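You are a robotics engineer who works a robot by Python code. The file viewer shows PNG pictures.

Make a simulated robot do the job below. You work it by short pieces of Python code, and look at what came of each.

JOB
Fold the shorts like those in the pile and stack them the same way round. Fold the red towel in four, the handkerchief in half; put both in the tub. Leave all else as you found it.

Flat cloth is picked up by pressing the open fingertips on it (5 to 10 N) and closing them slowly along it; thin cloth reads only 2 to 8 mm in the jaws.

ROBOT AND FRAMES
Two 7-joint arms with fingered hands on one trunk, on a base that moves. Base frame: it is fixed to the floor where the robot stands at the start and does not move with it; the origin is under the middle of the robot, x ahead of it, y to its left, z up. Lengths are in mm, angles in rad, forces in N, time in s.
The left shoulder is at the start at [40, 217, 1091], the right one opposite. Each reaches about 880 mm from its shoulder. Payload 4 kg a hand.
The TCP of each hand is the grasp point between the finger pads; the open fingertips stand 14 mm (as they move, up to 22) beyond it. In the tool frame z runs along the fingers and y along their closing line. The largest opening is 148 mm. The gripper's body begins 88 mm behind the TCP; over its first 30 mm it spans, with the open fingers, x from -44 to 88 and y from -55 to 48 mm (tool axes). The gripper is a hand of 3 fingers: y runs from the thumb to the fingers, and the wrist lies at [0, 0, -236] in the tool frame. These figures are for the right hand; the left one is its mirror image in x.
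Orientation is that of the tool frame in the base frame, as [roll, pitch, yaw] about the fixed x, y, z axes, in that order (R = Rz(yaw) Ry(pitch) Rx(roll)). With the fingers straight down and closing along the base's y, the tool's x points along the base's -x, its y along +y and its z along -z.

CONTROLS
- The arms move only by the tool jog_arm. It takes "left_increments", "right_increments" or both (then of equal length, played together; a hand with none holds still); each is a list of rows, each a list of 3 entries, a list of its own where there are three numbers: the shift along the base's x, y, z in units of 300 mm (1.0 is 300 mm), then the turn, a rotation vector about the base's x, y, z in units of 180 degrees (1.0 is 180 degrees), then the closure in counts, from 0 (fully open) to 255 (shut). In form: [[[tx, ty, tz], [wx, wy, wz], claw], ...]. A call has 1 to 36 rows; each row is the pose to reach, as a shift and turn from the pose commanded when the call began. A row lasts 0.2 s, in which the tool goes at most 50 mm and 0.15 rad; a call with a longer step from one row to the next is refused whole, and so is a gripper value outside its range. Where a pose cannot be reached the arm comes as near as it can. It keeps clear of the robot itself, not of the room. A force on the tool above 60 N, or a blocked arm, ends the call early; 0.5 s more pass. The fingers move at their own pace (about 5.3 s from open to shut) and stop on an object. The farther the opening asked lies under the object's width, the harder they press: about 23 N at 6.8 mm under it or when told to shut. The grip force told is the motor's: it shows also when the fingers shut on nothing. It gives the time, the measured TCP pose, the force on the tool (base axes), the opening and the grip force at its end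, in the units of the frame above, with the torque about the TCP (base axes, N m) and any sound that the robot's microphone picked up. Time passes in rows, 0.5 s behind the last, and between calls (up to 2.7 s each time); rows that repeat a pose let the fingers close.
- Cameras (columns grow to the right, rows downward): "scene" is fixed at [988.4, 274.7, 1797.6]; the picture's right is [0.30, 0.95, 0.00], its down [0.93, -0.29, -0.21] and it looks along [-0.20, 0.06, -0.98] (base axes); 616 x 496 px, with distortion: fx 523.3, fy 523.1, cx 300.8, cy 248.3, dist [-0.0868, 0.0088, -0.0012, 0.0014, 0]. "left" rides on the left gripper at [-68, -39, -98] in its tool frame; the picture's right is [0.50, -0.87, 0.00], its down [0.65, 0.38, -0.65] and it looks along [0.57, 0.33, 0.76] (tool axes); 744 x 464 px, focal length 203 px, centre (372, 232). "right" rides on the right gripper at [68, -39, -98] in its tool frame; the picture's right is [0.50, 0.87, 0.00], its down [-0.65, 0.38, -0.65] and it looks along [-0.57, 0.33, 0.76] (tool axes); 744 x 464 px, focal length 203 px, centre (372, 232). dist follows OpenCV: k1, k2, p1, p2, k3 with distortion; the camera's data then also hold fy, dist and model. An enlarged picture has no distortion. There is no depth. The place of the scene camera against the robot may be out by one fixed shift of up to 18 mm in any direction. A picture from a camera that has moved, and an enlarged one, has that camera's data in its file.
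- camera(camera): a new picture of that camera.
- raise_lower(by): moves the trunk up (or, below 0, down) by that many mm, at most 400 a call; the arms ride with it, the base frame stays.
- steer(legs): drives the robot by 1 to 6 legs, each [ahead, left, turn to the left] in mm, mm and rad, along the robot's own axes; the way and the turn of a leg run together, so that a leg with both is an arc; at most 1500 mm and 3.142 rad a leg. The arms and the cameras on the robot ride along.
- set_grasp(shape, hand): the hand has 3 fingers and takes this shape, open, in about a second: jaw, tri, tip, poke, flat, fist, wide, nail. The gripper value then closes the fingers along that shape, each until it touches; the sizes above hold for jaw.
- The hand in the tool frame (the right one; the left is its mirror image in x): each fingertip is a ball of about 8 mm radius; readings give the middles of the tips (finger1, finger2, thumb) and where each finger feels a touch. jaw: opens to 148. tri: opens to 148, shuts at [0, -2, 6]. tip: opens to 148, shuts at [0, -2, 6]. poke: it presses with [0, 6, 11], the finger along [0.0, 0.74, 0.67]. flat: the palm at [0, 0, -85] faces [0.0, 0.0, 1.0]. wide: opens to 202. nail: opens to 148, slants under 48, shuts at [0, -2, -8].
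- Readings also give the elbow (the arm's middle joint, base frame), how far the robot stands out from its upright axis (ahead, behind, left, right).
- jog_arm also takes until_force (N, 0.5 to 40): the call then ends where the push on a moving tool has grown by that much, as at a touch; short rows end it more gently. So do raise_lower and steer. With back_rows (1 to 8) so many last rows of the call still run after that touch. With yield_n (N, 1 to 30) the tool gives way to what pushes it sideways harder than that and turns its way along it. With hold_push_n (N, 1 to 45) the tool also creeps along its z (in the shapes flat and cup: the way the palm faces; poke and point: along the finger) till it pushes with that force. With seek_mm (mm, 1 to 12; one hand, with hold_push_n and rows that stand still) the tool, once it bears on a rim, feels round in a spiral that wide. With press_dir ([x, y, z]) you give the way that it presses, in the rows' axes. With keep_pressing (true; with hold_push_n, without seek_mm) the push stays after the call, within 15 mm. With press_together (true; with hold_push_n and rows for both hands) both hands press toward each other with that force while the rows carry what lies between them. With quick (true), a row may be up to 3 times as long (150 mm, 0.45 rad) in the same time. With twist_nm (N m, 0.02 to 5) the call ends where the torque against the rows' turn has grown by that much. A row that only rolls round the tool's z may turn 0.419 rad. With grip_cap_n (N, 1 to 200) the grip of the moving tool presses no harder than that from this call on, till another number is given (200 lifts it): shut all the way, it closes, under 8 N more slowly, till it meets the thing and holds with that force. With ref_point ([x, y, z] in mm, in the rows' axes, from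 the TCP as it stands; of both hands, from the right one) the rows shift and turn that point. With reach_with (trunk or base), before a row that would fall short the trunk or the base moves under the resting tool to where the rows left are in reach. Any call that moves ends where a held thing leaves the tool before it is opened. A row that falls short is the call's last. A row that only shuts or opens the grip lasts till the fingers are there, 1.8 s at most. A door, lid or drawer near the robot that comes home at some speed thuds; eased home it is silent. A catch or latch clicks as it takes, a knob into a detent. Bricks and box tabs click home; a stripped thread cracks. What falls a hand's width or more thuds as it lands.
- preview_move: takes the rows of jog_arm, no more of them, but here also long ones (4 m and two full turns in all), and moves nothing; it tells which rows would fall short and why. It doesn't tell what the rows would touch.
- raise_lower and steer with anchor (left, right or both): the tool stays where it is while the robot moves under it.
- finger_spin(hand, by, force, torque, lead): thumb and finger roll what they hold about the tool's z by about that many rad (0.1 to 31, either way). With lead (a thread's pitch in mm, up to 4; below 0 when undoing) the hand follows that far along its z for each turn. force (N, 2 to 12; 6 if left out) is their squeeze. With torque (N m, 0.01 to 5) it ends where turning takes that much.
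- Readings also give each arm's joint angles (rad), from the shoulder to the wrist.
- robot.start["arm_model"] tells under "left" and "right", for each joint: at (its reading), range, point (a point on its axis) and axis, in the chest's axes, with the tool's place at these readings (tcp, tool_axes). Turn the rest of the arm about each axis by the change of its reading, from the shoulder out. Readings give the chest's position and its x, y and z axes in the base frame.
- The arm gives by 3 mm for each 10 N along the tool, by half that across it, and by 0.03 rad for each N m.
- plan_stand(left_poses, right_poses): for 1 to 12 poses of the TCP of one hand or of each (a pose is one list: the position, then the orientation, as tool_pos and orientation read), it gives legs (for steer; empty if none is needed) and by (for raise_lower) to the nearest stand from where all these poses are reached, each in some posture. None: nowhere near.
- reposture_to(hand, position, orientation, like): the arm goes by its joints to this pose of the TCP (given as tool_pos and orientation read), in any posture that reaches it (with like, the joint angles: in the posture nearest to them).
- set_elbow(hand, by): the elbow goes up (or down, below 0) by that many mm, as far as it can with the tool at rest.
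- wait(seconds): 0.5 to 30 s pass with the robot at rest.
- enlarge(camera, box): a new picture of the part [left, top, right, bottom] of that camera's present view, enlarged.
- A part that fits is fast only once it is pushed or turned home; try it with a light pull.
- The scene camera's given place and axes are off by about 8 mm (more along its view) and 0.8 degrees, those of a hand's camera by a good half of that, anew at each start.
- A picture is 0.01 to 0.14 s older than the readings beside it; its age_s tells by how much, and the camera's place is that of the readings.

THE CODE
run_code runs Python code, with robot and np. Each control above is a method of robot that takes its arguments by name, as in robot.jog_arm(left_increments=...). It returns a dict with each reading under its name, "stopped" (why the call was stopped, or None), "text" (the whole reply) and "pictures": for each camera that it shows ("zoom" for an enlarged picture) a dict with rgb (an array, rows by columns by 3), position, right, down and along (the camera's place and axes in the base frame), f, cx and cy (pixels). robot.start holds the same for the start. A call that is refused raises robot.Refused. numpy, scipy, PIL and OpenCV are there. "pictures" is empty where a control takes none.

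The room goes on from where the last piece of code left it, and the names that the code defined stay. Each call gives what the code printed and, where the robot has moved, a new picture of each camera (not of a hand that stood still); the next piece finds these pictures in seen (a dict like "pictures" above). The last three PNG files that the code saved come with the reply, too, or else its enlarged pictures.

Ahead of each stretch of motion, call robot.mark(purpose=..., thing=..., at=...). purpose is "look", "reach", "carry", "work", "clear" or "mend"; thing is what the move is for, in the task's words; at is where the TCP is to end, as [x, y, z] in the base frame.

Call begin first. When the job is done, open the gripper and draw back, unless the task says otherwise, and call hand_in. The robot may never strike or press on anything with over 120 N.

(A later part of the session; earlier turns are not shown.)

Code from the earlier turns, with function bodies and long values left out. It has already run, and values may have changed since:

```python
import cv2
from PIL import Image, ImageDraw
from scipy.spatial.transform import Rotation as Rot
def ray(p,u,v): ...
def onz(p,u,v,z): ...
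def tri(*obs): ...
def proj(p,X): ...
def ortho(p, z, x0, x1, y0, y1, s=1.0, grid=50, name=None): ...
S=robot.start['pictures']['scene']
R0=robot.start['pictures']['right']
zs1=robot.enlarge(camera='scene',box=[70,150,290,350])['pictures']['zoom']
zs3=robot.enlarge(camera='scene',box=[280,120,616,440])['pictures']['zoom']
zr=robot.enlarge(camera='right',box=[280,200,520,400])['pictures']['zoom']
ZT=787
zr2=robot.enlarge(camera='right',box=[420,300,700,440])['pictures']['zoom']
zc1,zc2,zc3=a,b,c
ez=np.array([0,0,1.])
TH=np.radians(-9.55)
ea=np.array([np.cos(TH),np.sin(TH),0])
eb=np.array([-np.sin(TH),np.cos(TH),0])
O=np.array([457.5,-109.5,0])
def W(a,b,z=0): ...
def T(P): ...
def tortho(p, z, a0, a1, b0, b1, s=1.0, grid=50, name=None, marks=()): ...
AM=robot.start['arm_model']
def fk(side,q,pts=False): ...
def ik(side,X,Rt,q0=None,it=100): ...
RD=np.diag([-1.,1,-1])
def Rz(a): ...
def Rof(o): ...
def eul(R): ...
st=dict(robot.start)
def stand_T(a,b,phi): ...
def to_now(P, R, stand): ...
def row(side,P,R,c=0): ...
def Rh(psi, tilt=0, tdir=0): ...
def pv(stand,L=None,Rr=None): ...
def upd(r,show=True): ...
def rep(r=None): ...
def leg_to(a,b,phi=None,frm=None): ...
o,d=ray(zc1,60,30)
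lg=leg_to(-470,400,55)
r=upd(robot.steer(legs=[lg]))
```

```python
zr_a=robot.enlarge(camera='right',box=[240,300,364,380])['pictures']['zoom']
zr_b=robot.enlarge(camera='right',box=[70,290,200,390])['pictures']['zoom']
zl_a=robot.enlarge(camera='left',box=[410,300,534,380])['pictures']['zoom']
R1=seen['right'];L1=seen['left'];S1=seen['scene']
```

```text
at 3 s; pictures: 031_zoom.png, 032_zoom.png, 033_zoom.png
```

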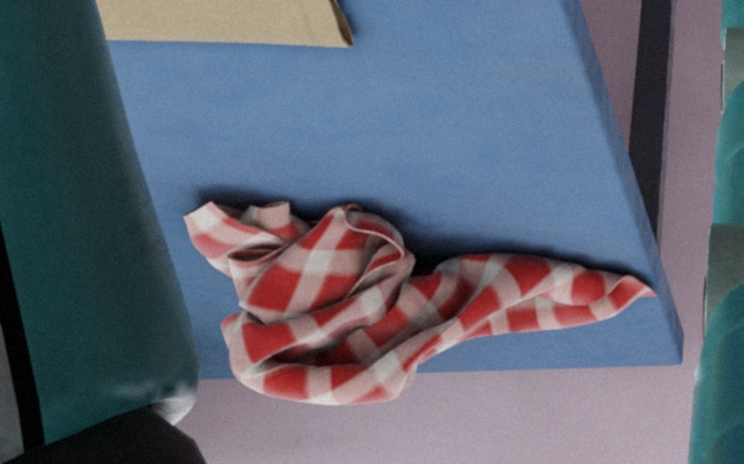

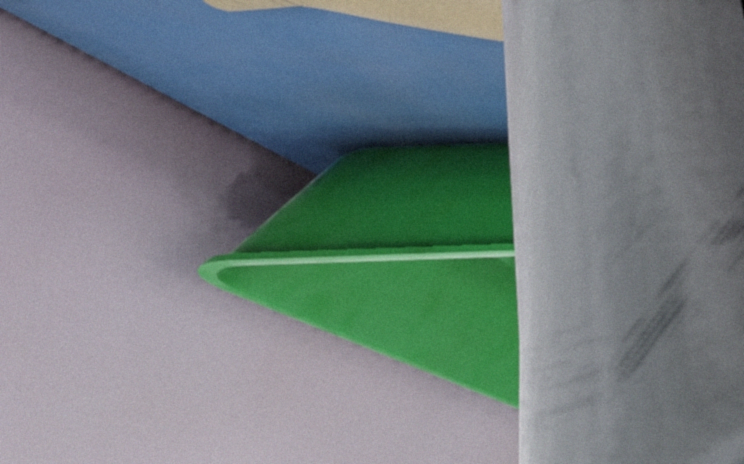

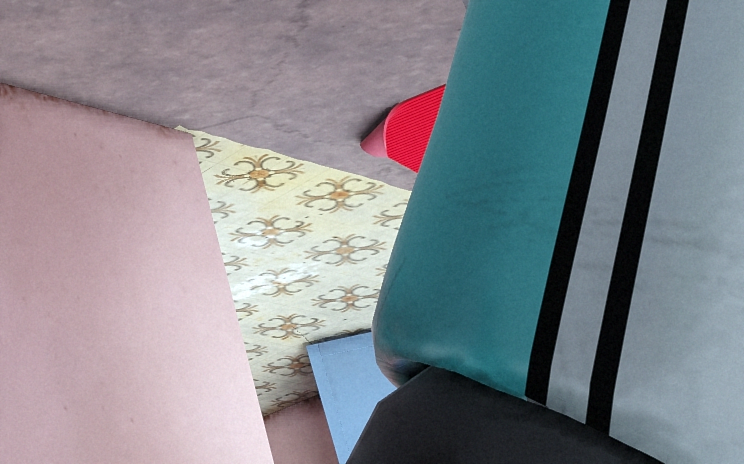

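```python
for n,uv in dict(hemLo=(353,45),tablecorner=(683,362),tableedge=(567,0),towelcorner=(654,294),towel2=(186,214)).items(): print(n,T(onz(zr_a,*uv,ZT)))
for n,uv in dict(tubbottomfar=(347,155),tubbottom2=(505,143),faredge=(0,8)).items(): print(n,T(onz(zr_b,*uv,ZT)))
print('tub rim corner',tri((zr_b,200,270),(zr2,99,314)), T(tri((zr_b,200,270),(zr2,99,314))[0]))
X,e=tri((zr_a,353,45),(zs3,570,40));print(T(X),e)
a=tortho(R1,ZT,-150,800,400,1750,s=0.8,grid=100,name='o1.png')
b=tortho(S1,220,-850,-50,0,800,s=0.8,grid=50,name='o2.png')
```

```text
hemLo [ 131.22  1151.485  787.   ]
tablecorner [  21.893 1637.97   787.   ]
tableedge [  14.137 1117.596  787.   ]
towelcorner [  24.828 1497.794  787.   ]
towel2 [ 297.396 1344.023  787.   ]
tubbottomfar [ 712.527 1207.034  787.   ]
tubbottom2 [ 588.843 1198.554  787.   ]
faredge [ 757.821 1020.285  787.   ]
tub rim corner (array([1379.308,  952.983,  859.612]), [3.8883266151297975, 3.8883266151303237]) [ 732.759 1200.694  859.612]
[ 117.396 1132.665  803.361] [6.0634402486188606, 6.063440248618913]
at 3 s; pictures: o1.png, o2.png
```

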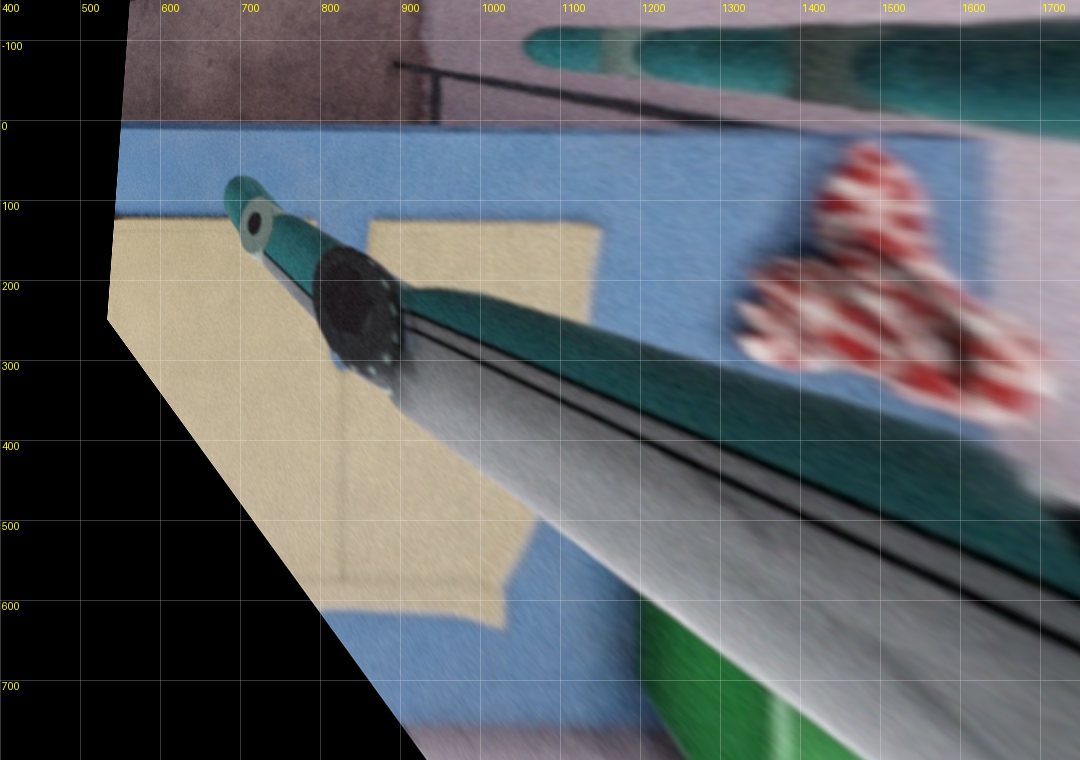

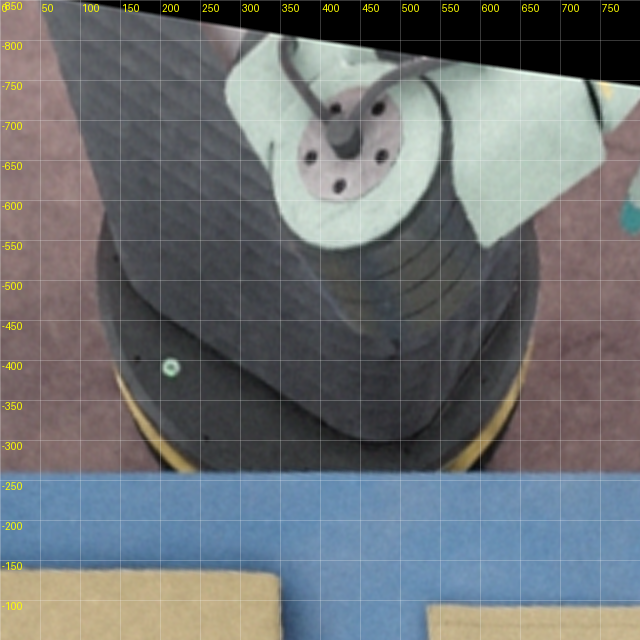

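```python
lg=leg_to(-240,908,None);print(lg)
r=upd(robot.steer(legs=[lg]))
```

```text
[544.3994740703324, 83.50522334108852, 0.0]
t 7.3 stopped None | base a,b,phi [-238.6  909.6   56.2] chest z 1089.9
  left T [-193.5 1362.1  918.8] F [-0.2, -0.2, -0.5] w 147.9 g 0.0 q [ 1.68  0.86 -1.48  2.17 -2.11  2.06 -0.94]
  right T [ 117.4 1190.  1000.1] F [-0.3, -0.2, -0.1] w 147.9 g 0.0 q [ 1.78  0.6  -1.35  1.94 -2.12  2.29  2.13]
at 7 s; pictures: scene, right, left
```

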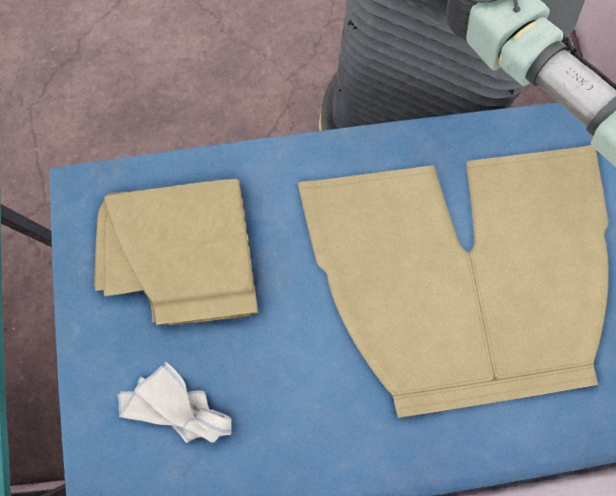

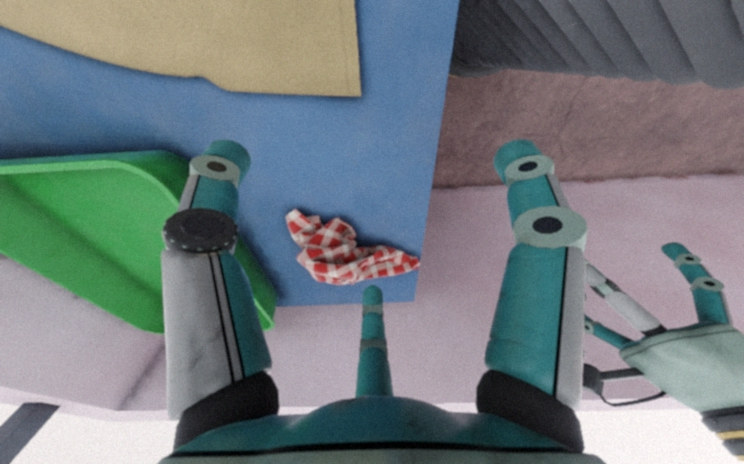

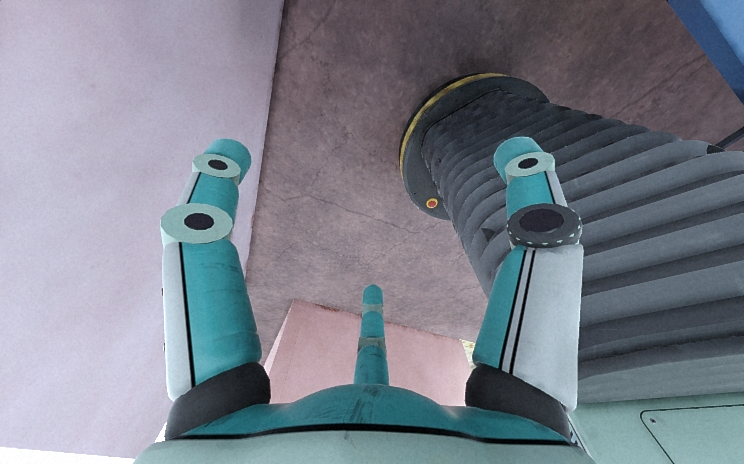

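```python
R2=seen['right'];S2=seen['scene'];L2=seen['left']
z_t=robot.enlarge(camera='right',box=[270,190,440,310])['pictures']['zoom']
z_h=robot.enlarge(camera='right',box=[180,0,480,130])['pictures']['zoom']
z_tub=robot.enlarge(camera='right',box=[0,130,310,350])['pictures']['zoom']
```

```text
at 7 s; pictures: 036_zoom.png, 037_zoom.png, 038_zoom.png
```

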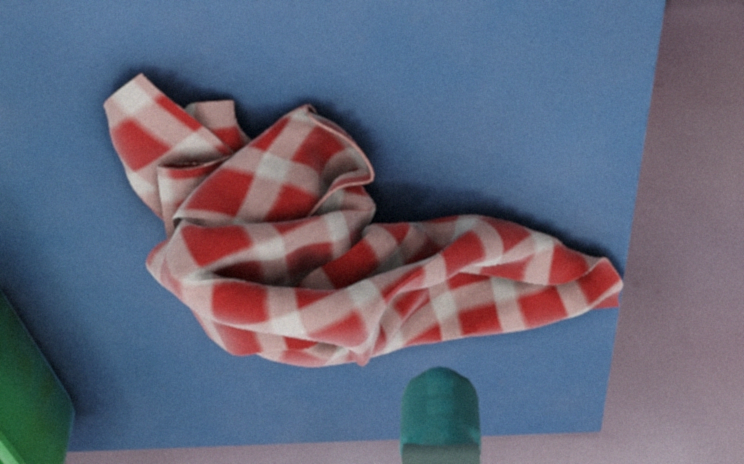

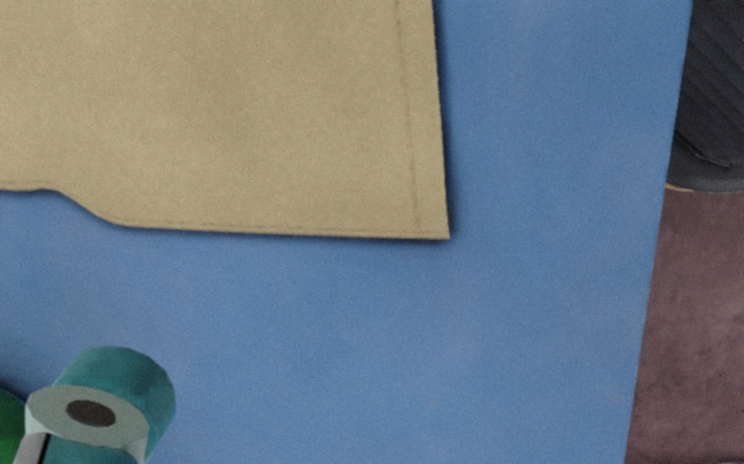

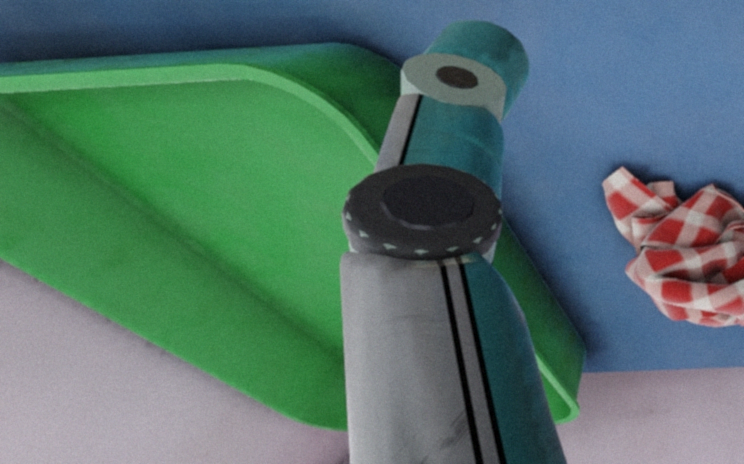

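```python
def tt(*o):
    X,e=tri(*o);return np.round(T(X),1),np.round(e,1)
print('hemLo',tt((zr_a,353,45),(z_h,449,238)))
print('hemLo w scene',tt((zs3,570,40),(z_h,449,238)))
print('table corner',tt((zr_a,683,362),(z_t,601,430)))
print('towel corner',tt((zr_a,289,202),(z_t,234,100)))
print('towel corner',tt((zr_a,211,202),(z_t,140,73)))
for uv in [(691,0),(625,463)]: print('edge',T(onz(z_h,*uv,787)))
a=tortho(R2,787,-100,800,900,1700,s=0.9,grid=50)
b=tortho(R2,860,-100,800,900,1700,s=0.9,grid=50)
Image.fromarray(np.hstack([a,b])).save('o1.png')
```

```text
hemLo (array([ 128.6, 1148. ,  789.2]), array([0.8, 0.8]))
hemLo w scene (array([ 120.4, 1141.4,  807.1]), array([8.1, 8.1]))
table corner (array([  24.8, 1658.4,  780.8]), array([0.1, 0.1]))
towel corner (array([ 226.5, 1331.4,  787.3]), array([0.7, 0.7]))
towel corner (array([ 262.8, 1307.1,  796.1]), array([0.6, 0.6]))
edge [  20.289 1073.764  787.   ]
edge [  21.104 1284.981  787.   ]
at 7 s; pictures: o1.png
```

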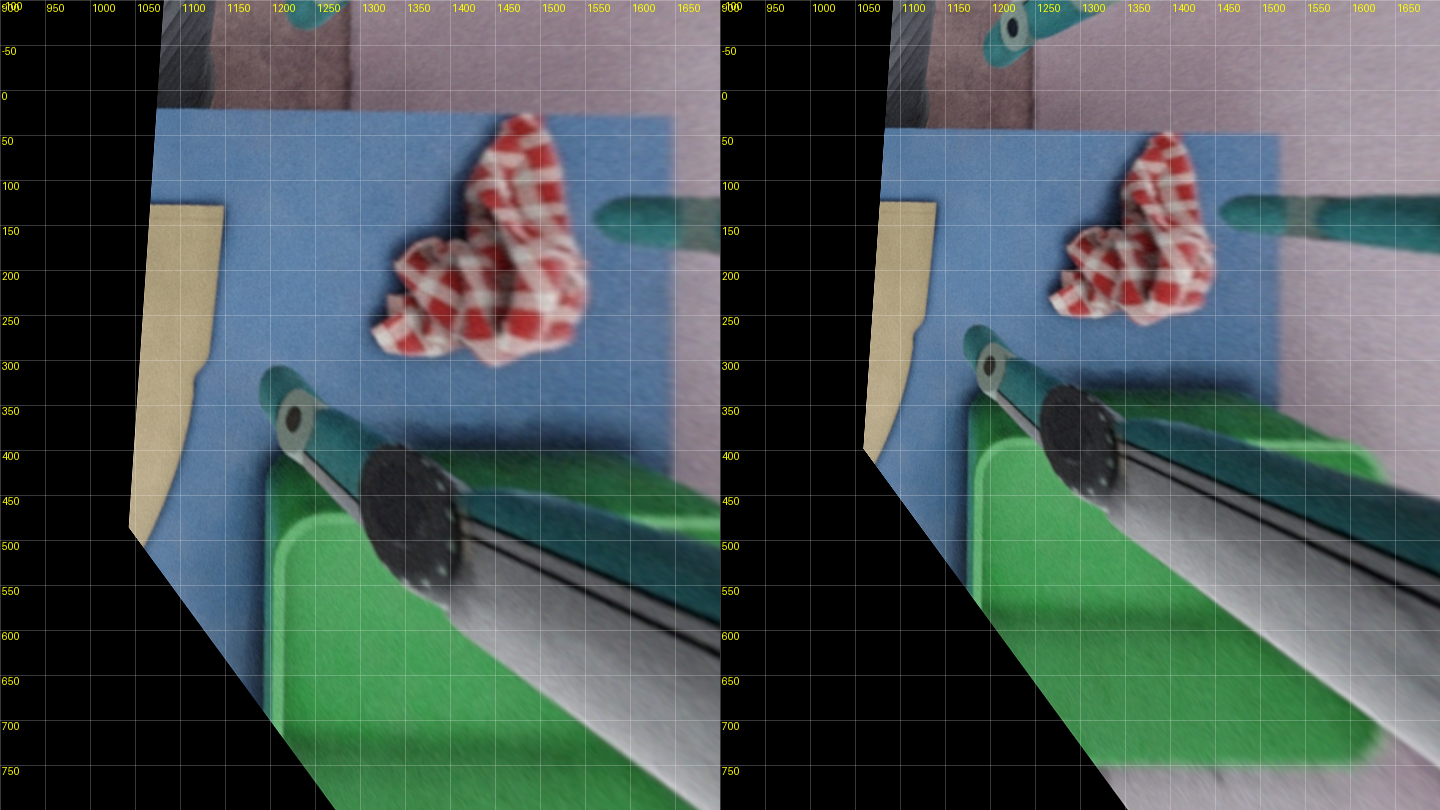

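```python
from scipy.spatial.transform import Slerp
from scipy.interpolate import PchipInterpolator
def cw(w): return float(np.clip(255*(1-w/148.),0,255))
CL={'left':0.,'right':0.}
def pose(s): return np.array(st[s+'_tool_pos'],float),Rof(st[s+'_orientation'])
def mkpath(s,wps):
    # wps: list of (P or None,R or None,closure or None), evenly spaced in the parameter
    P0,R0_=pose(s);Ps=[P0];Rs=[R0_];Cs=[CL[s]]
    for P,R,c in wps:
        Ps.append(Ps[-1] if P is None else np.array(P,float));Rs.append(Rs[-1] if R is None else R);Cs.append(Cs[-1] if c is None else c)
    u=np.arange(len(Ps));fp=PchipInterpolator(u,np.array(Ps));sl=Slerp(u,Rot.from_matrix(np.array(Rs)))
    return (lambda t:(fp(t),sl(t),np.interp(t,u,Cs))),len(wps)
def plan(L=None,R=None,v=42,w=0.13,n=None,hold=0,cnow=False,ease=True):
    fs={s:mkpath(s,x) for s,x in(('left',L),('right',R)) if x}
    tt_=np.linspace(0,1,401);cost=np.zeros(400)
    for s,(f,m) in fs.items():
        P,Q,C=f(tt_*m)
        cost=np.maximum(cost,np.maximum(np.linalg.norm(np.diff(P,axis=0),axis=1)/v,(Q[1:]*Q[:-1].inv()).magnitude()/w))
    cum=np.r_[0,np.cumsum(cost+1e-7)];tot=cum[-1]
    N=max(int(np.ceil(tot+(1.5 if ease else 0))),1) if n is None else max(n,int(np.ceil(tot+(1.5 if ease else 0))))
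    wts=np.ones(N)
    if ease and N>=4: wts[0]=0.5;wts[-1]=0.35;wts[-2]=0.75
    ts=np.interp(np.cumsum(wts)/wts.sum()*tot,cum,tt_)
    kw={}
    for s,(f,m) in fs.items():
        P0,R0_=pose(s);P,Q,C=f(np.clip(ts*m,0,m));rv=(Q*Rot.from_matrix(R0_).inv()).as_rotvec()
        if cnow: C[:]=C[-1]
        rows=[[[float(x) for x in (P[i]-P0)/300],[float(x) for x in rv[i]/np.pi],int(round(C[i]))] for i in range(N)]
        kw[s+'_increments']=rows+[rows[-1]]*hold
    return kw
def run(kw,show=True,**opt):
    r=robot.jog_arm(**kw,**opt)
    for s in('left','right'):
        if s+'_increments' in kw: CL[s]=kw[s+'_increments'][-1][2]
    return upd(r,show)
def prev(kw):
    t=robot.preview_move(**kw)['text'];t='\n'.join(l for l in t.split('\n') if 'fingertips at' not in l)
    print('preview',len(list(kw.values())[0]),'rows:',t);return 'every row is in reach' in t
def go(L=None,R=None,opt={},check=True,show=True,**k):
    kw=plan(L,R,**k)
    if check and not prev(kw): raise RuntimeError('not in reach')
    return run(kw,show,**opt)
robot.mark(purpose='reach',thing='shorts',at=list(W(583,1005,805)))
r=upd(robot.steer(legs=[leg_to(-219,932)]))
kw=plan(L=[(W(20,1230,920),Rh(28),None),(W(152,1131,850),Rh(0),cw(65))],R=[(W(380,1090,940),Rh(28),None),(W(584,1013,850),Rh(0),cw(65))],cnow=True,n=16)
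if prev(kw): r=run(kw)
```

```text
t 10.3 stopped stopped in leg 1: the robot was blocked (the scanner: something stands in the base's way); the commanded pose is now the measured one | base a,b,phi [-228.4  921.2   56. ] chest z 1089.9
  left T [-184.  1372.4  919.2] F [0.2, -0.2, -0.6] w 147.9 g 0.0 q [ 1.68  0.86 -1.47  2.17 -2.11  2.06 -0.94]
  right T [ 126.8 1200.3 1000.5] F [0.1, -0.1, 0.2] w 147.9 g 0.0 q [ 1.78  0.6  -1.35  1.94 -2.12  2.29  2.13]
  > stops so far: 1
  > stopped in leg 1: the robot was blocked (the scanner: something stands in the base's way); the commanded pose is now the measured one
preview 16 rows: every row is in reach
t 15.0 stopped None | base a,b,phi [-228.4  921.2   56. ] chest z 1089.9
  left T [ 151.8 1129.8  851.4] F [0.2, 0.4, -0.6] w 65.0 g 0.1 q [ 1.62 -0.3  -1.63  1.39 -2.09  1.82 -1.45]
  right T [ 583.4 1011.4  851.2] F [0.1, -0.2, 0.0] w 65.0 g 0.1 q [ 1.56  0.98 -1.52  0.65 -2.23  1.93  1.59]
  > left joints allow a turn about the tool's z of: [1.571, -4.887]
  > right joints allow a turn about the tool's z of: [1.396, -4.538]
  > stops so far: 1
at 15 s; pictures: scene, right, left
```

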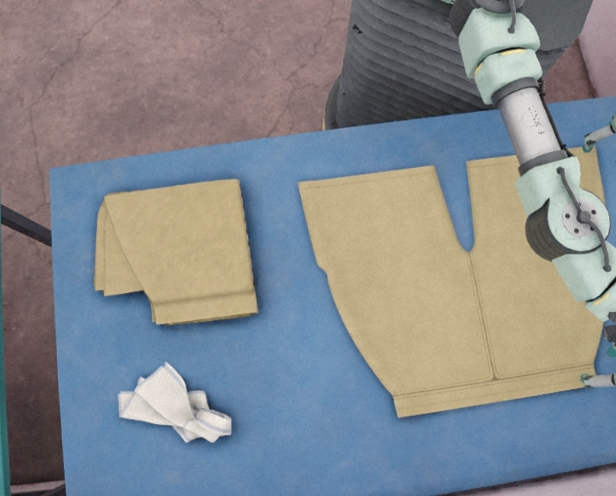

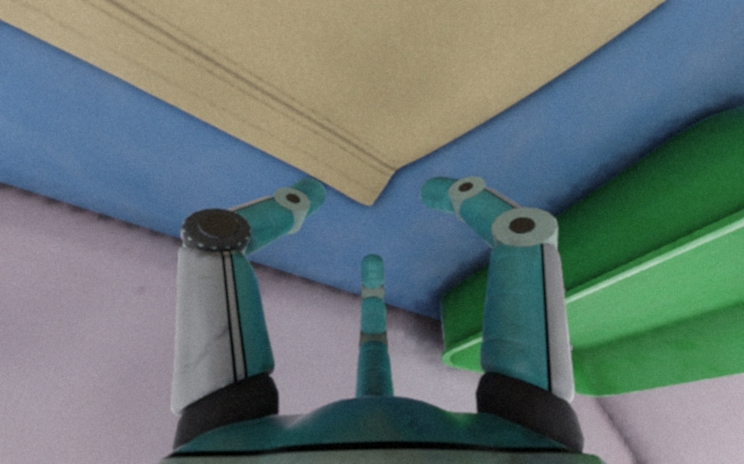

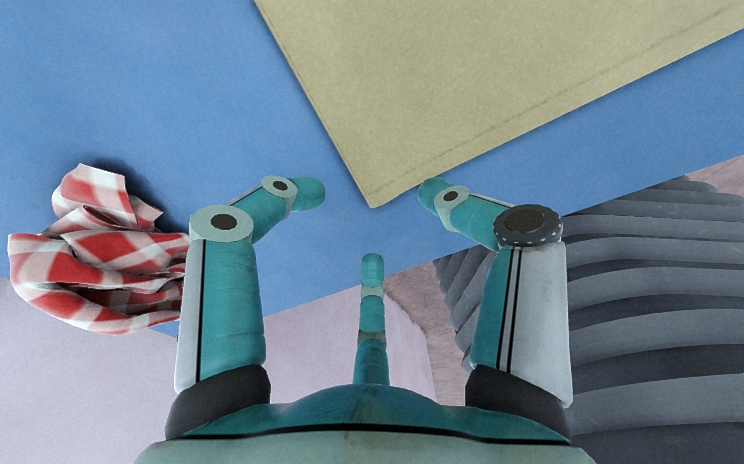

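```python
R3=seen['right'];L3=seen['left'];S3=seen['scene']
def tips(s):
    P,R=pose(s);return [P+R@np.array(t) for t in st[s+'_fingertips']]
print(st['left_fingertips'],st['right_fingertips'])
for s,p in(('left',L3),('right',R3)):
    print(s,[np.round(T(t),1) for t in tips(s)],proj(p,tips(s)),proj(S3,tips(s)))
for z in (783,786,789):
    print(z,'hem',T(onz(L3,371,208,z)),'waist',T(onz(R3,372,206,z)),T(onz(R3,396,169,z)))
print('hem',tt((z_h,449,238),(L3,371,208)))
zz=robot.enlarge(camera='scene',box=[540,110,616,171])['pictures']['zoom']
zz2=robot.enlarge(camera='scene',box=[540,335,616,396])['pictures']['zoom']
print(proj(zz,tips('left')),proj(zz2,tips('right')))
```

```text
[[-35.3, 20.1, 6.2], [35.1, 20.4, 5.6], [0.5, -40.0, 5.4]] [[34.8, 20.3, 5.1], [-35.2, 20.8, 6.1], [0.3, -39.9, 6.5]]
left [array([ 187.1, 1149.8,  845.2]), array([ 116.7, 1150.4,  845.8]), array([ 151.1, 1089.8,  845.9])] [[308.898 191.553]
 [370.181 261.874]
 [429.931 193.472]] [[621.682 170.714]
 [612.679 137.978]
 [589.523 157.181]]
right [array([ 548.5, 1031.6,  846.1]), array([ 618.5, 1032.3,  845.1]), array([583.2, 971.5, 844.7])] [[432.823 191.514]
 [372.47  261.07 ]
 [311.938 190.274]] [[612.321 363.135]
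 [620.972 401.448]
 [585.693 387.583]]
783 hem [ 122.759 1146.42   783.   ] waist [ 610.535 1027.282  783.   ] [ 567.864 1026.248  783.   ]
786 hem [ 124.514 1145.369  786.   ] waist [ 608.818 1026.29   786.   ] [ 566.918 1025.274  786.   ]
789 hem [ 126.27  1144.318  789.   ] waist [ 607.101 1025.297  789.   ] [ 565.972 1024.3    789.   ]
hem (array([ 127.1, 1146.3,  789.5]), array([2.2, 2.2]))
[[652.379 479.309]
 [583.411 228.131]
 [393.419 379.15 ]] [[578.525 235.122]
 [658.03  534.918]
 [368.732 418.587]]
at 15 s; pictures: 043_zoom.png, 044_zoom.png
```

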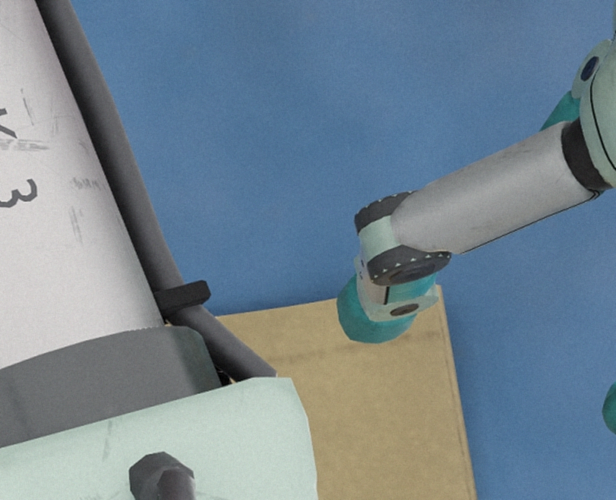

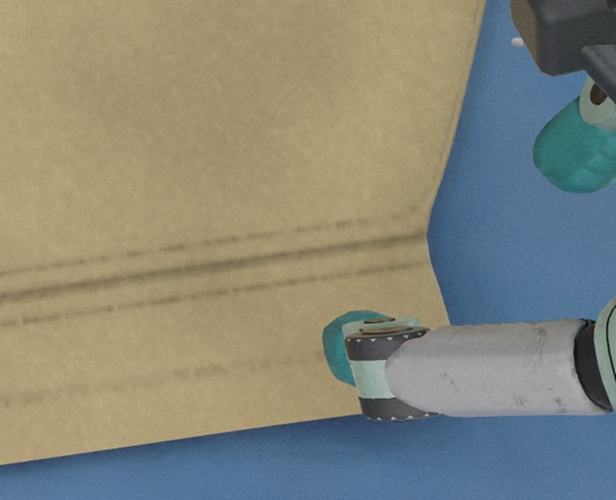

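```python
from scipy.optimize import least_squares
CAL=[(zz,(368,312),tips('left')[2],1),(zz2,(356,348),tips('right')[2],1),(zz2,(568,158),tips('right')[0],1),
     (zs3,(570,40),W(127,1146.3,789),1),(zs3,(576,410),W(607.5,1025.5,788),1)]
# weak ties to the right camera's first picture at the right end of the table
TIE=[(S,(50,168),R0,(377.5,158)),(zs1,(122,117),zr,(357,93)),(zs1,(458,76),zr,(535,214)),(zs3,(111,100),zr,(571,236))]
SC=np.zeros(6)
def fixS(p,c=None):
    c=SC if c is None else c
    q=dict(p);M=Rot.from_rotvec(c[3:]/1000).as_matrix()
    q['position']=np.array(p['position'])+c[:3]
    for k in('right','down','along'): q[k]=M@np.array(p[k])
    return q
def resid(c):
    out=[]
    for p,uv,X,w in CAL:
        o,d=ray(fixS(p,c),*uv);e=(X-o)-d*((X-o)@d);out+=list(e*w/2)
    for p,uv,p2,uv2 in TIE:
        out.append(tri((fixS(p,c),*uv),(p2,*uv2))[1][0]*2/4)
    return np.r_[out,c[:3]/10,c[3:]/12]
def fitS():
    global SC
    s=least_squares(resid,SC);SC=s.x;print('SC',SC,'res',np.round(s.fun[:-6],1))
fitS()
for n,uv in dict(hemRo=(111,100),hemRi=(316,74),hemLi=(367,67),hemLo=(570,40),wR=(263,456),wL=(576,410),crotch=(370,205),wc=(411,399)).items():
    print(n,T(onz(fixS(zs3),*uv,788)))
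print('table',[T(onz(fixS(S),*uv,786)) for uv in [(50,168),(400,123),(610,96)]])
print(tt((fixS(S),50,168),(R0,377.5,158)))
r=go(L=[(W(152,1131,812),Rh(0),None)],R=[(W(583,1011,812),Rh(0),None)],v=20,check=False)
```

```text
SC [ 6.643 -2.375  0.086 -1.471 -6.821 -7.43 ] res [ 0.4  0.8  0.5 -0.5  0.4  0.1  0.  -0.2 -0.1 -0.5 -0.5 -0.2  0.6 -0.4
 -0.1  0.5  0.3  0.4  0.3]
hemRo [121.372 512.058 788.   ]
hemRi [125.163 793.339 788.   ]
hemLi [125.362 864.124 788.   ]
hemLo [ 127.395 1148.352  788.   ]
wR [603.408 630.654 788.   ]
wL [ 606.294 1026.289  788.   ]
crotch [313.941 827.574 788.   ]
wc [563.394 825.958 788.   ]
table [array([ 11.082,   2.964, 786.   ]), array([ 21.621, 741.907, 786.   ]), array([  18.672, 1215.668,  786.   ])]
(array([  6. ,  -0.7, 776.4]), array([1., 1.]))
t 16.2 stopped None | base a,b,phi [-228.4  921.2   56. ] chest z 1089.1
  left T [ 151.8 1131.2  811.8] F [0.0, -0.1, -0.1] w 65.0 g 0.0 q [ 1.54 -0.3  -1.66  1.38 -2.15  1.79 -1.43]
  right T [ 583.6 1012.1  811.3] F [-0.2, -0.5, 0.7] w 65.0 g 0.1 q [ 1.46  0.96 -1.48  0.62 -2.19  1.83  1.62]
  > left joints allow a turn about the tool's z of: [1.571, -4.712]
  > right joints allow a turn about the tool's z of: [1.396, -4.538]
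  > stops so far: 1
at 16 s; pictures: scene, right, left
```

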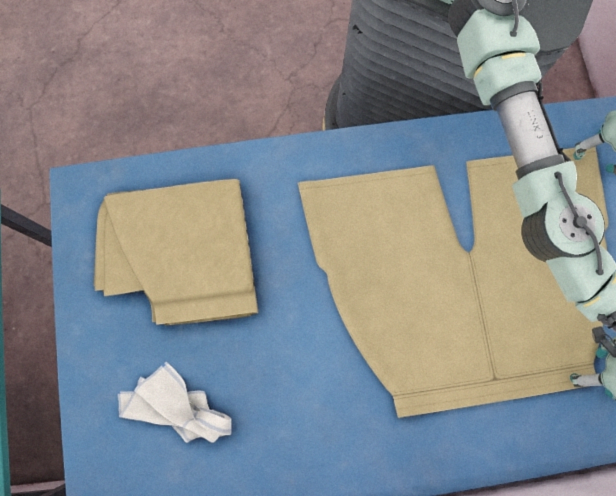

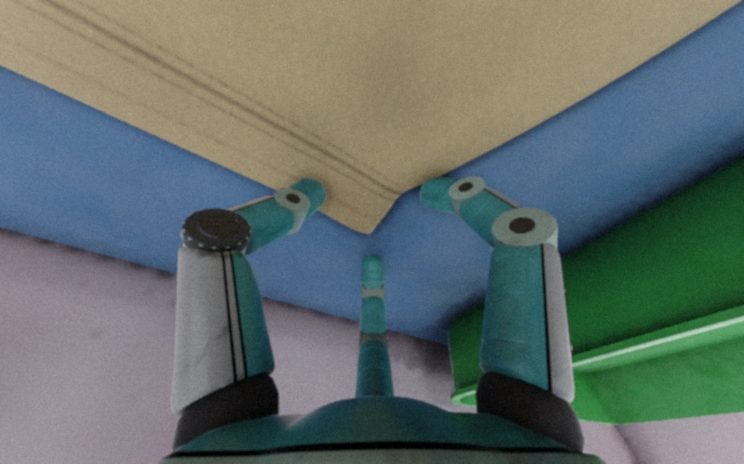

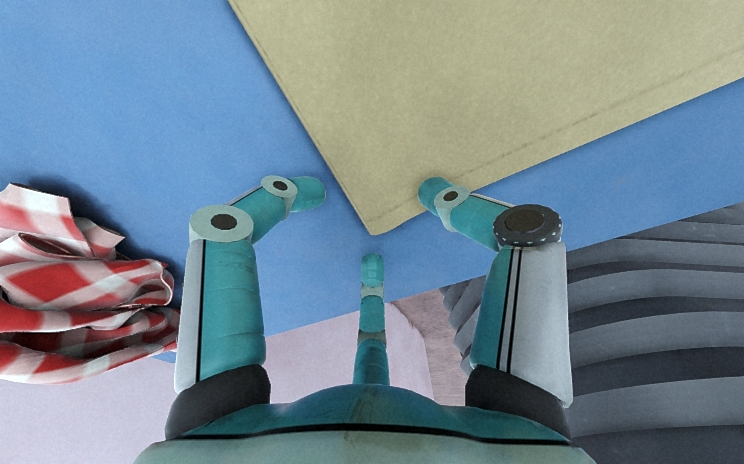

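```python
def still(n,*sides): return {s+'_increments':[[[0,0,0],[0,0,0],int(CL[s])]]*n for s in sides}
r=run(still(7,'left','right'),hold_push_n=6)
print(r['text'])
```

```text
t 18.2 stopped None | base a,b,phi [-228.4  921.2   56. ] chest z 1089.2
  left T [ 151.8 1131.3  796.8] F [-0.6, 0.4, 1.1] w 65.0 g 0.1 q [ 1.51 -0.3  -1.68  1.37 -2.16  1.77 -1.42]
  right T [ 583.4 1011.9  797.5] F [0.1, -0.1, 0.7] w 64.7 g 0.1 q [ 1.43  0.96 -1.46  0.6  -2.17  1.8   1.63]
  > left_mean force: [-0.16, -0.1, -0.05]
  > right_mean force: [0.03, -0.29, 0.46]
  > left joints allow a turn about the tool's z of: [1.571, -4.712]
  > right joints allow a turn about the tool's z of: [1.396, -4.712]
  > stops so far: 1
t: 18.2
left_tool_pos: [794.9, 980.9, 796.8]
left_orientation: [3.14, -0.002, 2.979]
left_force: [-0.6, 0.4, 1.1]
left_mean force: [-0.16, -0.1, -0.05]
left_wrist_torque: [-0.07, -0.09, 0.01]
left_grip_width: 65.0
left_grasp_force: 0.1
left_shape: jaw
left_fingertips: [[-35.3, 20.1, 6.2], [35.1, 20.4, 5.6], [0.5, -40.0, 5.4]]
left_joint angles: [1.508, -0.298, -1.682, 1.367, -2.162, 1.766, -1.422]
left_elbow: [586.0, 1168.0, 1066.0]
right_tool_pos: [1200.7, 791.6, 797.5]
right_orientation: [-3.142, 0.0, 2.976]
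right_force: [0.1, -0.1, 0.7]
right_mean force: [0.03, -0.29, 0.46]
right_wrist_torque: [-0.01, 0.01, -0.01]
right_grip_width: 64.7
right_grasp_force: 0.1
right_shape: jaw
right_fingertips: [[34.8, 20.3, 5.1], [-35.2, 20.8, 6.1], [0.3, -39.9, 6.5]]
right_joint angles: [1.428, 0.955, -1.463, 0.604, -2.175, 1.803, 1.634]
right_elbow: [934.0, 694.0, 1060.0]
left joints allow a turn about the tool's z of: [1.571, -4.712]
right joints allow a turn about the tool's z of: [1.396, -4.712]
trunk travel left (down, up): [-261.0, 245.0]
robot x, y, heading: [385.1, 836.8, 0.81]
stands out: [600.0, 280.0, 280.0, 680.0]
chest position: [390.2, 838.6, 1089.2]
chest axes: [[0.6866, 0.727, -0.0045], [-0.727, 0.6866, 0.0029], [0.0052, 0.0012, 1.0]]
stops so far: 1
at 18 s; pictures: scene, right, left
```

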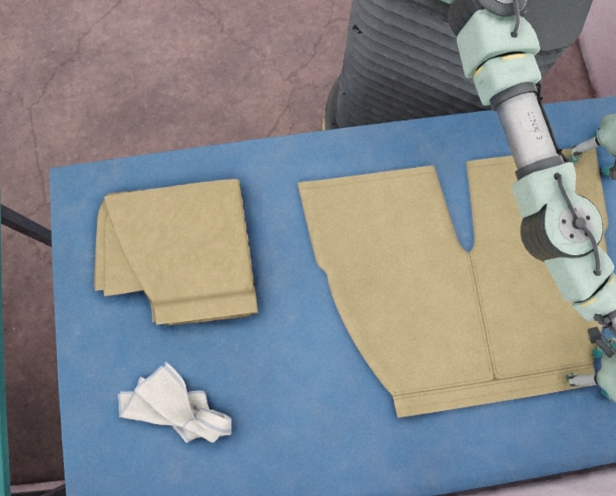

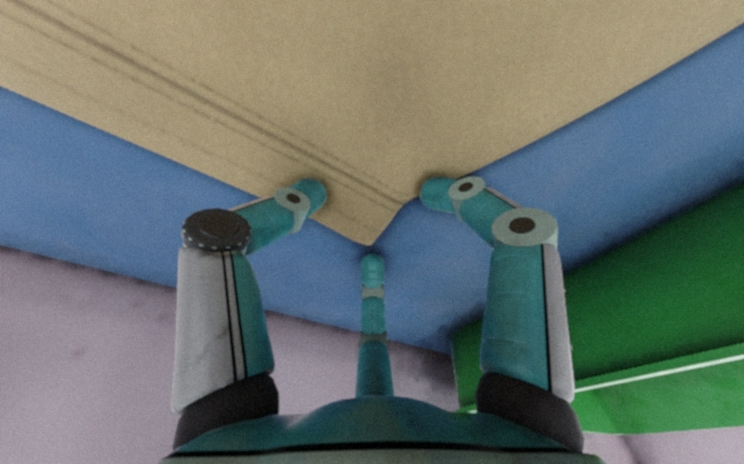

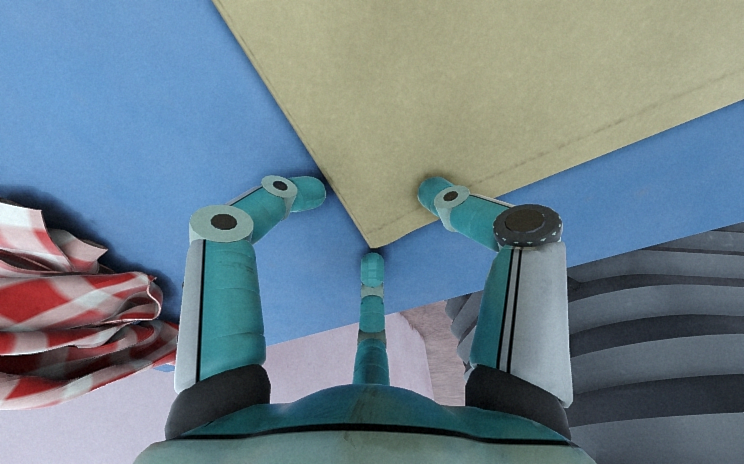

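```python
def pinch(sides,keep,push=6,pre=4,step=4.6,post=3,**opt):
    # keep: +1 thumb stays, -1 fingers stay, 0 middle stays
    kw={};n=int(np.ceil(max(st[s+'_grip_width'] for s in sides)/step))
    for s in sides:
        P,R=pose(s);w=st[s+'_grip_width'];k=keep[s] if isinstance(keep,dict) else keep
        d=R[:,1]*(-0.5*w*k if k>0 else -0.25*w*k);d[2]=0
        rows=[[[0,0,0],[0,0,0],int(CL[s])]]*pre
        for i in range(1,n+1):
            f=i/n;rows.append([[float(x) for x in d*f/300],[0,0,0],int(round(CL[s]+(255-CL[s])*f))])
        kw[s+'_increments']=rows+[rows[-1]]*post
    return run(kw,hold_push_n=push,**opt)
robot.mark(purpose='work',thing='shorts',at=list(W(583,980,795)))
r=pinch(['left','right'],1)
print(st['left_fingertips'],st['right_fingertips'])
```

```text
t 22.9 stopped None | base a,b,phi [-228.4  921.2   56. ] chest z 1089.3
  left T [ 152.  1099.2  793.9] F [2.0, 1.8, 7.2] w 19.5 g 22.7 q [ 1.5  -0.35 -1.69  1.38 -2.17  1.76 -1.36]
  right T [582.4 980.8 793.3] F [-0.7, 1.8, 6.4] w 20.3 g 23.2 q [ 1.4   1.05 -1.45  0.71 -2.16  1.78  1.65]
  > left_mean force: [1.5, 1.64, 5.34]
  > right_mean force: [-0.52, 1.59, 5.47]
  > left joints allow a turn about the tool's z of: [1.745, -4.712]
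  > right joints allow a turn about the tool's z of: [1.396, -4.712]
  > stops so far: 1
[[-6.2, 4.3, 1.7], [5.0, 5.5, 0.4], [0.2, -13.2, 3.3]] [[5.1, 1.7, 1.1], [-4.6, 0.5, 0.5], [0.4, -14.5, 1.8]]
at 23 s; pictures: scene, right, left
```

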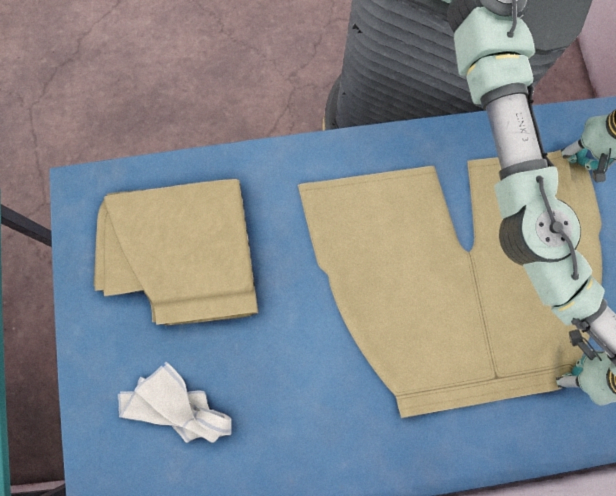

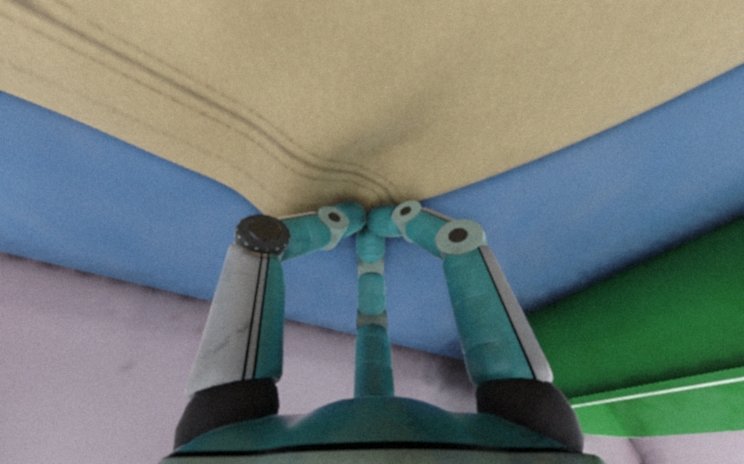

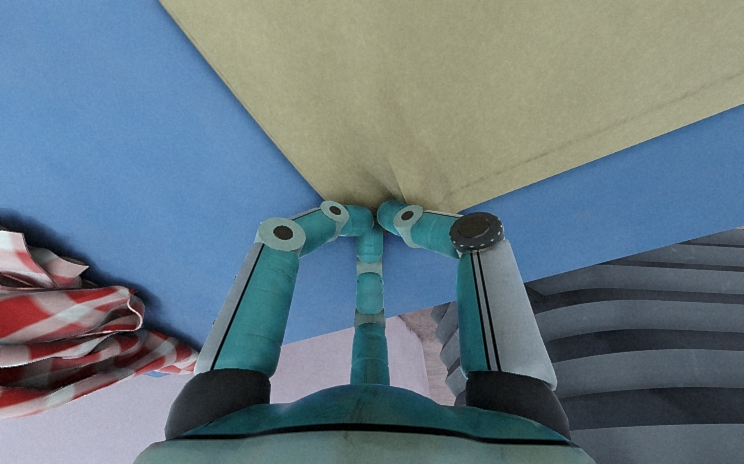

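```python
a=robot.enlarge(camera='right',box=[220,120,480,282])
b=robot.enlarge(camera='left',box=[260,120,520,282])
c=robot.enlarge(camera='scene',box=[470,120,616,410])
print(r['text'])
```

```text
t: 22.9
left_tool_pos: [789.8, 949.2, 793.9]
left_orientation: [-3.142, 0.002, 2.978]
left_force: [2.0, 1.8, 7.2]
left_mean force: [1.5, 1.64, 5.34]
left_wrist_torque: [0.06, 0.09, -0.01]
left_grip_width: 19.5
left_grasp_force: 22.7
left_shape: jaw
left_fingertips: [[-6.2, 4.3, 1.7], [5.0, 5.5, 0.4], [0.2, -13.2, 3.3]]
left_joint angles: [1.497, -0.354, -1.688, 1.375, -2.173, 1.765, -1.36]
left_elbow: [594.0, 1150.0, 1062.0]
right_tool_pos: [1194.6, 761.1, 793.3]
right_orientation: [3.14, 0.0, 2.978]
right_force: [-0.7, 1.8, 6.4]
right_mean force: [-0.52, 1.59, 5.47]
right_wrist_torque: [0.04, -0.05, 0.01]
right_grip_width: 20.3
right_grasp_force: 23.2
right_shape: jaw
right_fingertips: [[5.1, 1.7, 1.1], [-4.6, 0.5, 0.5], [0.4, -14.5, 1.8]]
right_joint angles: [1.396, 1.047, -1.449, 0.707, -2.159, 1.785, 1.649]
right_elbow: [930.0, 661.0, 1058.0]
left joints allow a turn about the tool's z of: [1.745, -4.712]
right joints allow a turn about the tool's z of: [1.396, -4.712]
trunk travel left (down, up): [-261.0, 245.0]
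robot x, y, heading: [385.1, 836.8, 0.81]
stands out: [560.0, 280.0, 280.0, 700.0]
chest position: [388.9, 838.8, 1089.3]
chest axes: [[0.6866, 0.7271, -0.0037], [-0.7271, 0.6866, 0.002], [0.004, 0.0013, 1.0]]
stops so far: 1
at 23 s; pictures: 051_zoom.png, 052_zoom.png, 053_zoom.png
```

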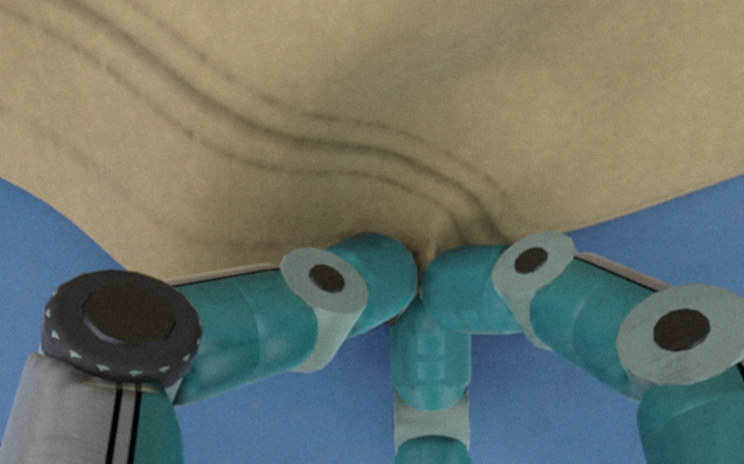

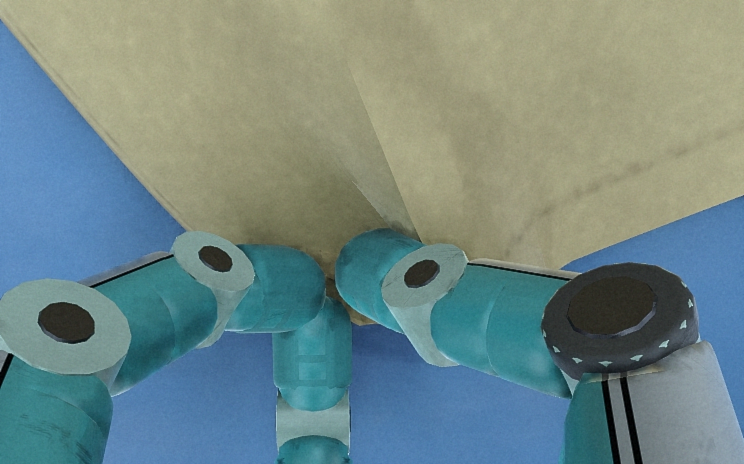

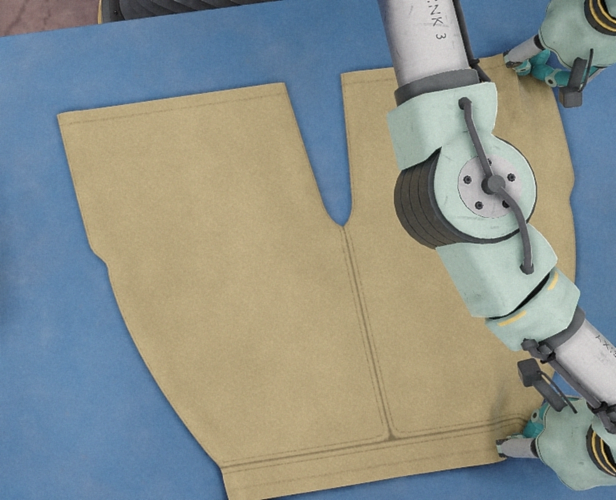

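```python
r=go(L=[(W(152,1096,840),None,None)],R=[(W(582,979,835),None,None)],v=12,check=False)
print(st['left_fingertips'],st['right_fingertips'])
```

```text
t 24.6 stopped None | base a,b,phi [-228.4  921.2   56. ] chest z 1089.2
  left T [ 151.5 1095.5  837.1] F [0.4, -0.3, -1.1] w 16.9 g 23.0 q [ 1.59 -0.35 -1.64  1.4  -2.12  1.81 -1.36]
  right T [582.4 977.4 832.7] F [-0.4, -0.2, 0.0] w 18.2 g 23.0 q [ 1.5   1.08 -1.49  0.76 -2.21  1.88  1.63]
  > left joints allow a turn about the tool's z of: [1.745, -4.712]
  > right joints allow a turn about the tool's z of: [1.396, -4.538]
  > stops so far: 1
[[-4.9, 4.3, 2.2], [4.4, 1.4, 1.1], [0.5, -11.5, 2.2]] [[4.6, 1.6, 1.8], [-4.6, 0.5, 0.5], [-0.7, -14.3, 2.4]]
at 25 s; pictures: scene, right, left
```

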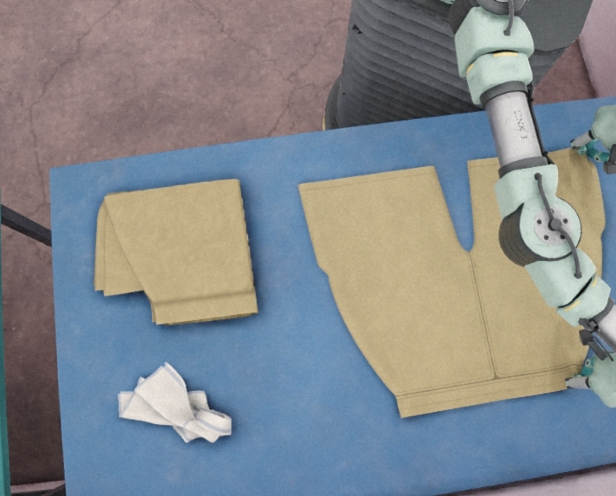

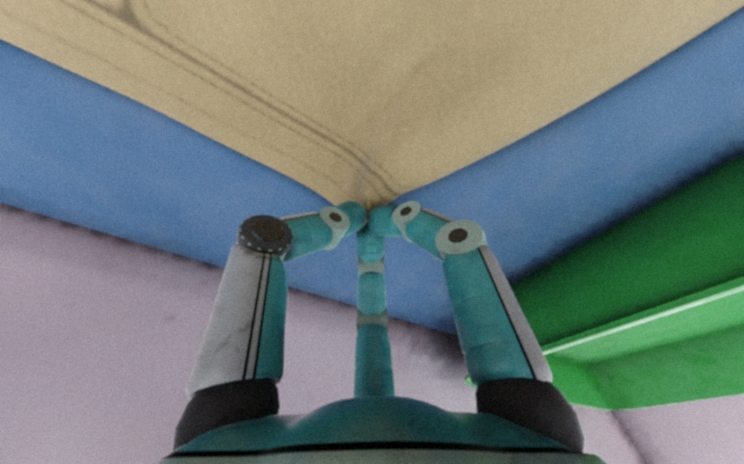

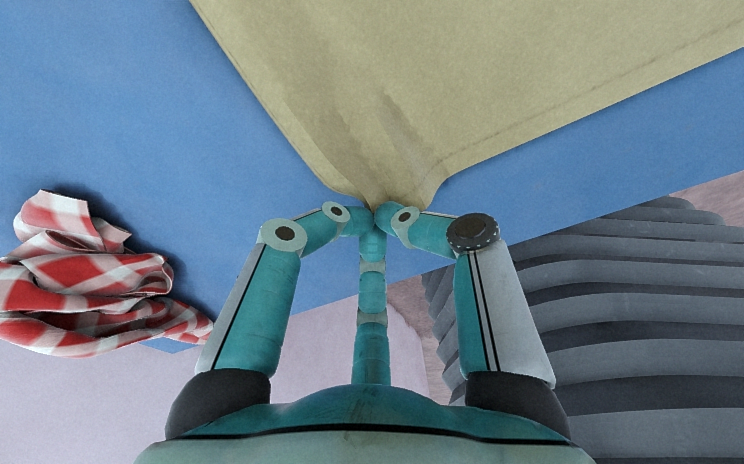

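```python
def shot(box=None,cam='scene'):
    p=robot.enlarge(camera=cam,box=box)['pictures']['zoom'] if box is not None else robot.camera(camera=cam)['pictures'][cam]
    return fixS(p) if cam=='scene' else p
p=shot([280,120,616,440])
tortho(p,783,50,700,450,1200,s=1.3,grid=50,name='o1.png')
for b in (1070,1050,1030,1010):
    kw=plan(L=[(W(150,1090,935),None,None),(W(140,b,800),None,None)]);print(b,end=' ');prev(kw)
s=stand_T(-244,390,56)
print(pv(s,None,[(W(590,690,900),Rh(0,33,30)),(W(595,640,800),Rh(0,33,30))]))
```

```text
1070 preview 8 rows: every row is in reach
1050 preview 8 rows: every row is in reach
1030 preview 8 rows: left hand would fall short: row 6, 7, 8 (row 6: joint 2 at its end (1 is at the shoulder); short by 25.0 mm and 0.035 rad; no clear posture reaches the last pose from here; it does with the base -71.0 mm ahead and -71.0 to the left; it does with the tool turned by [-0.262, 0.035, 0.0] rad about the base axes; with reach_with the robot looks for a place from which the rows are in reach)
1010 preview 8 rows: left hand would fall short: row 5, 6, 7, 8 (row 5: joint 2 at its end (1 is at the shoulder); short by 20.0 mm and 0.017 rad; no clear posture reaches the last pose from here; it does with the base -71.0 mm ahead and -71.0 to the left; it does with the tool turned by [-0.262, 0.035, 0.0] rad about the base axes; with reach_with the robot looks for a place from which the rows are in reach)
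every row is in reach
at 25 s; pictures: scene, o1.png
```

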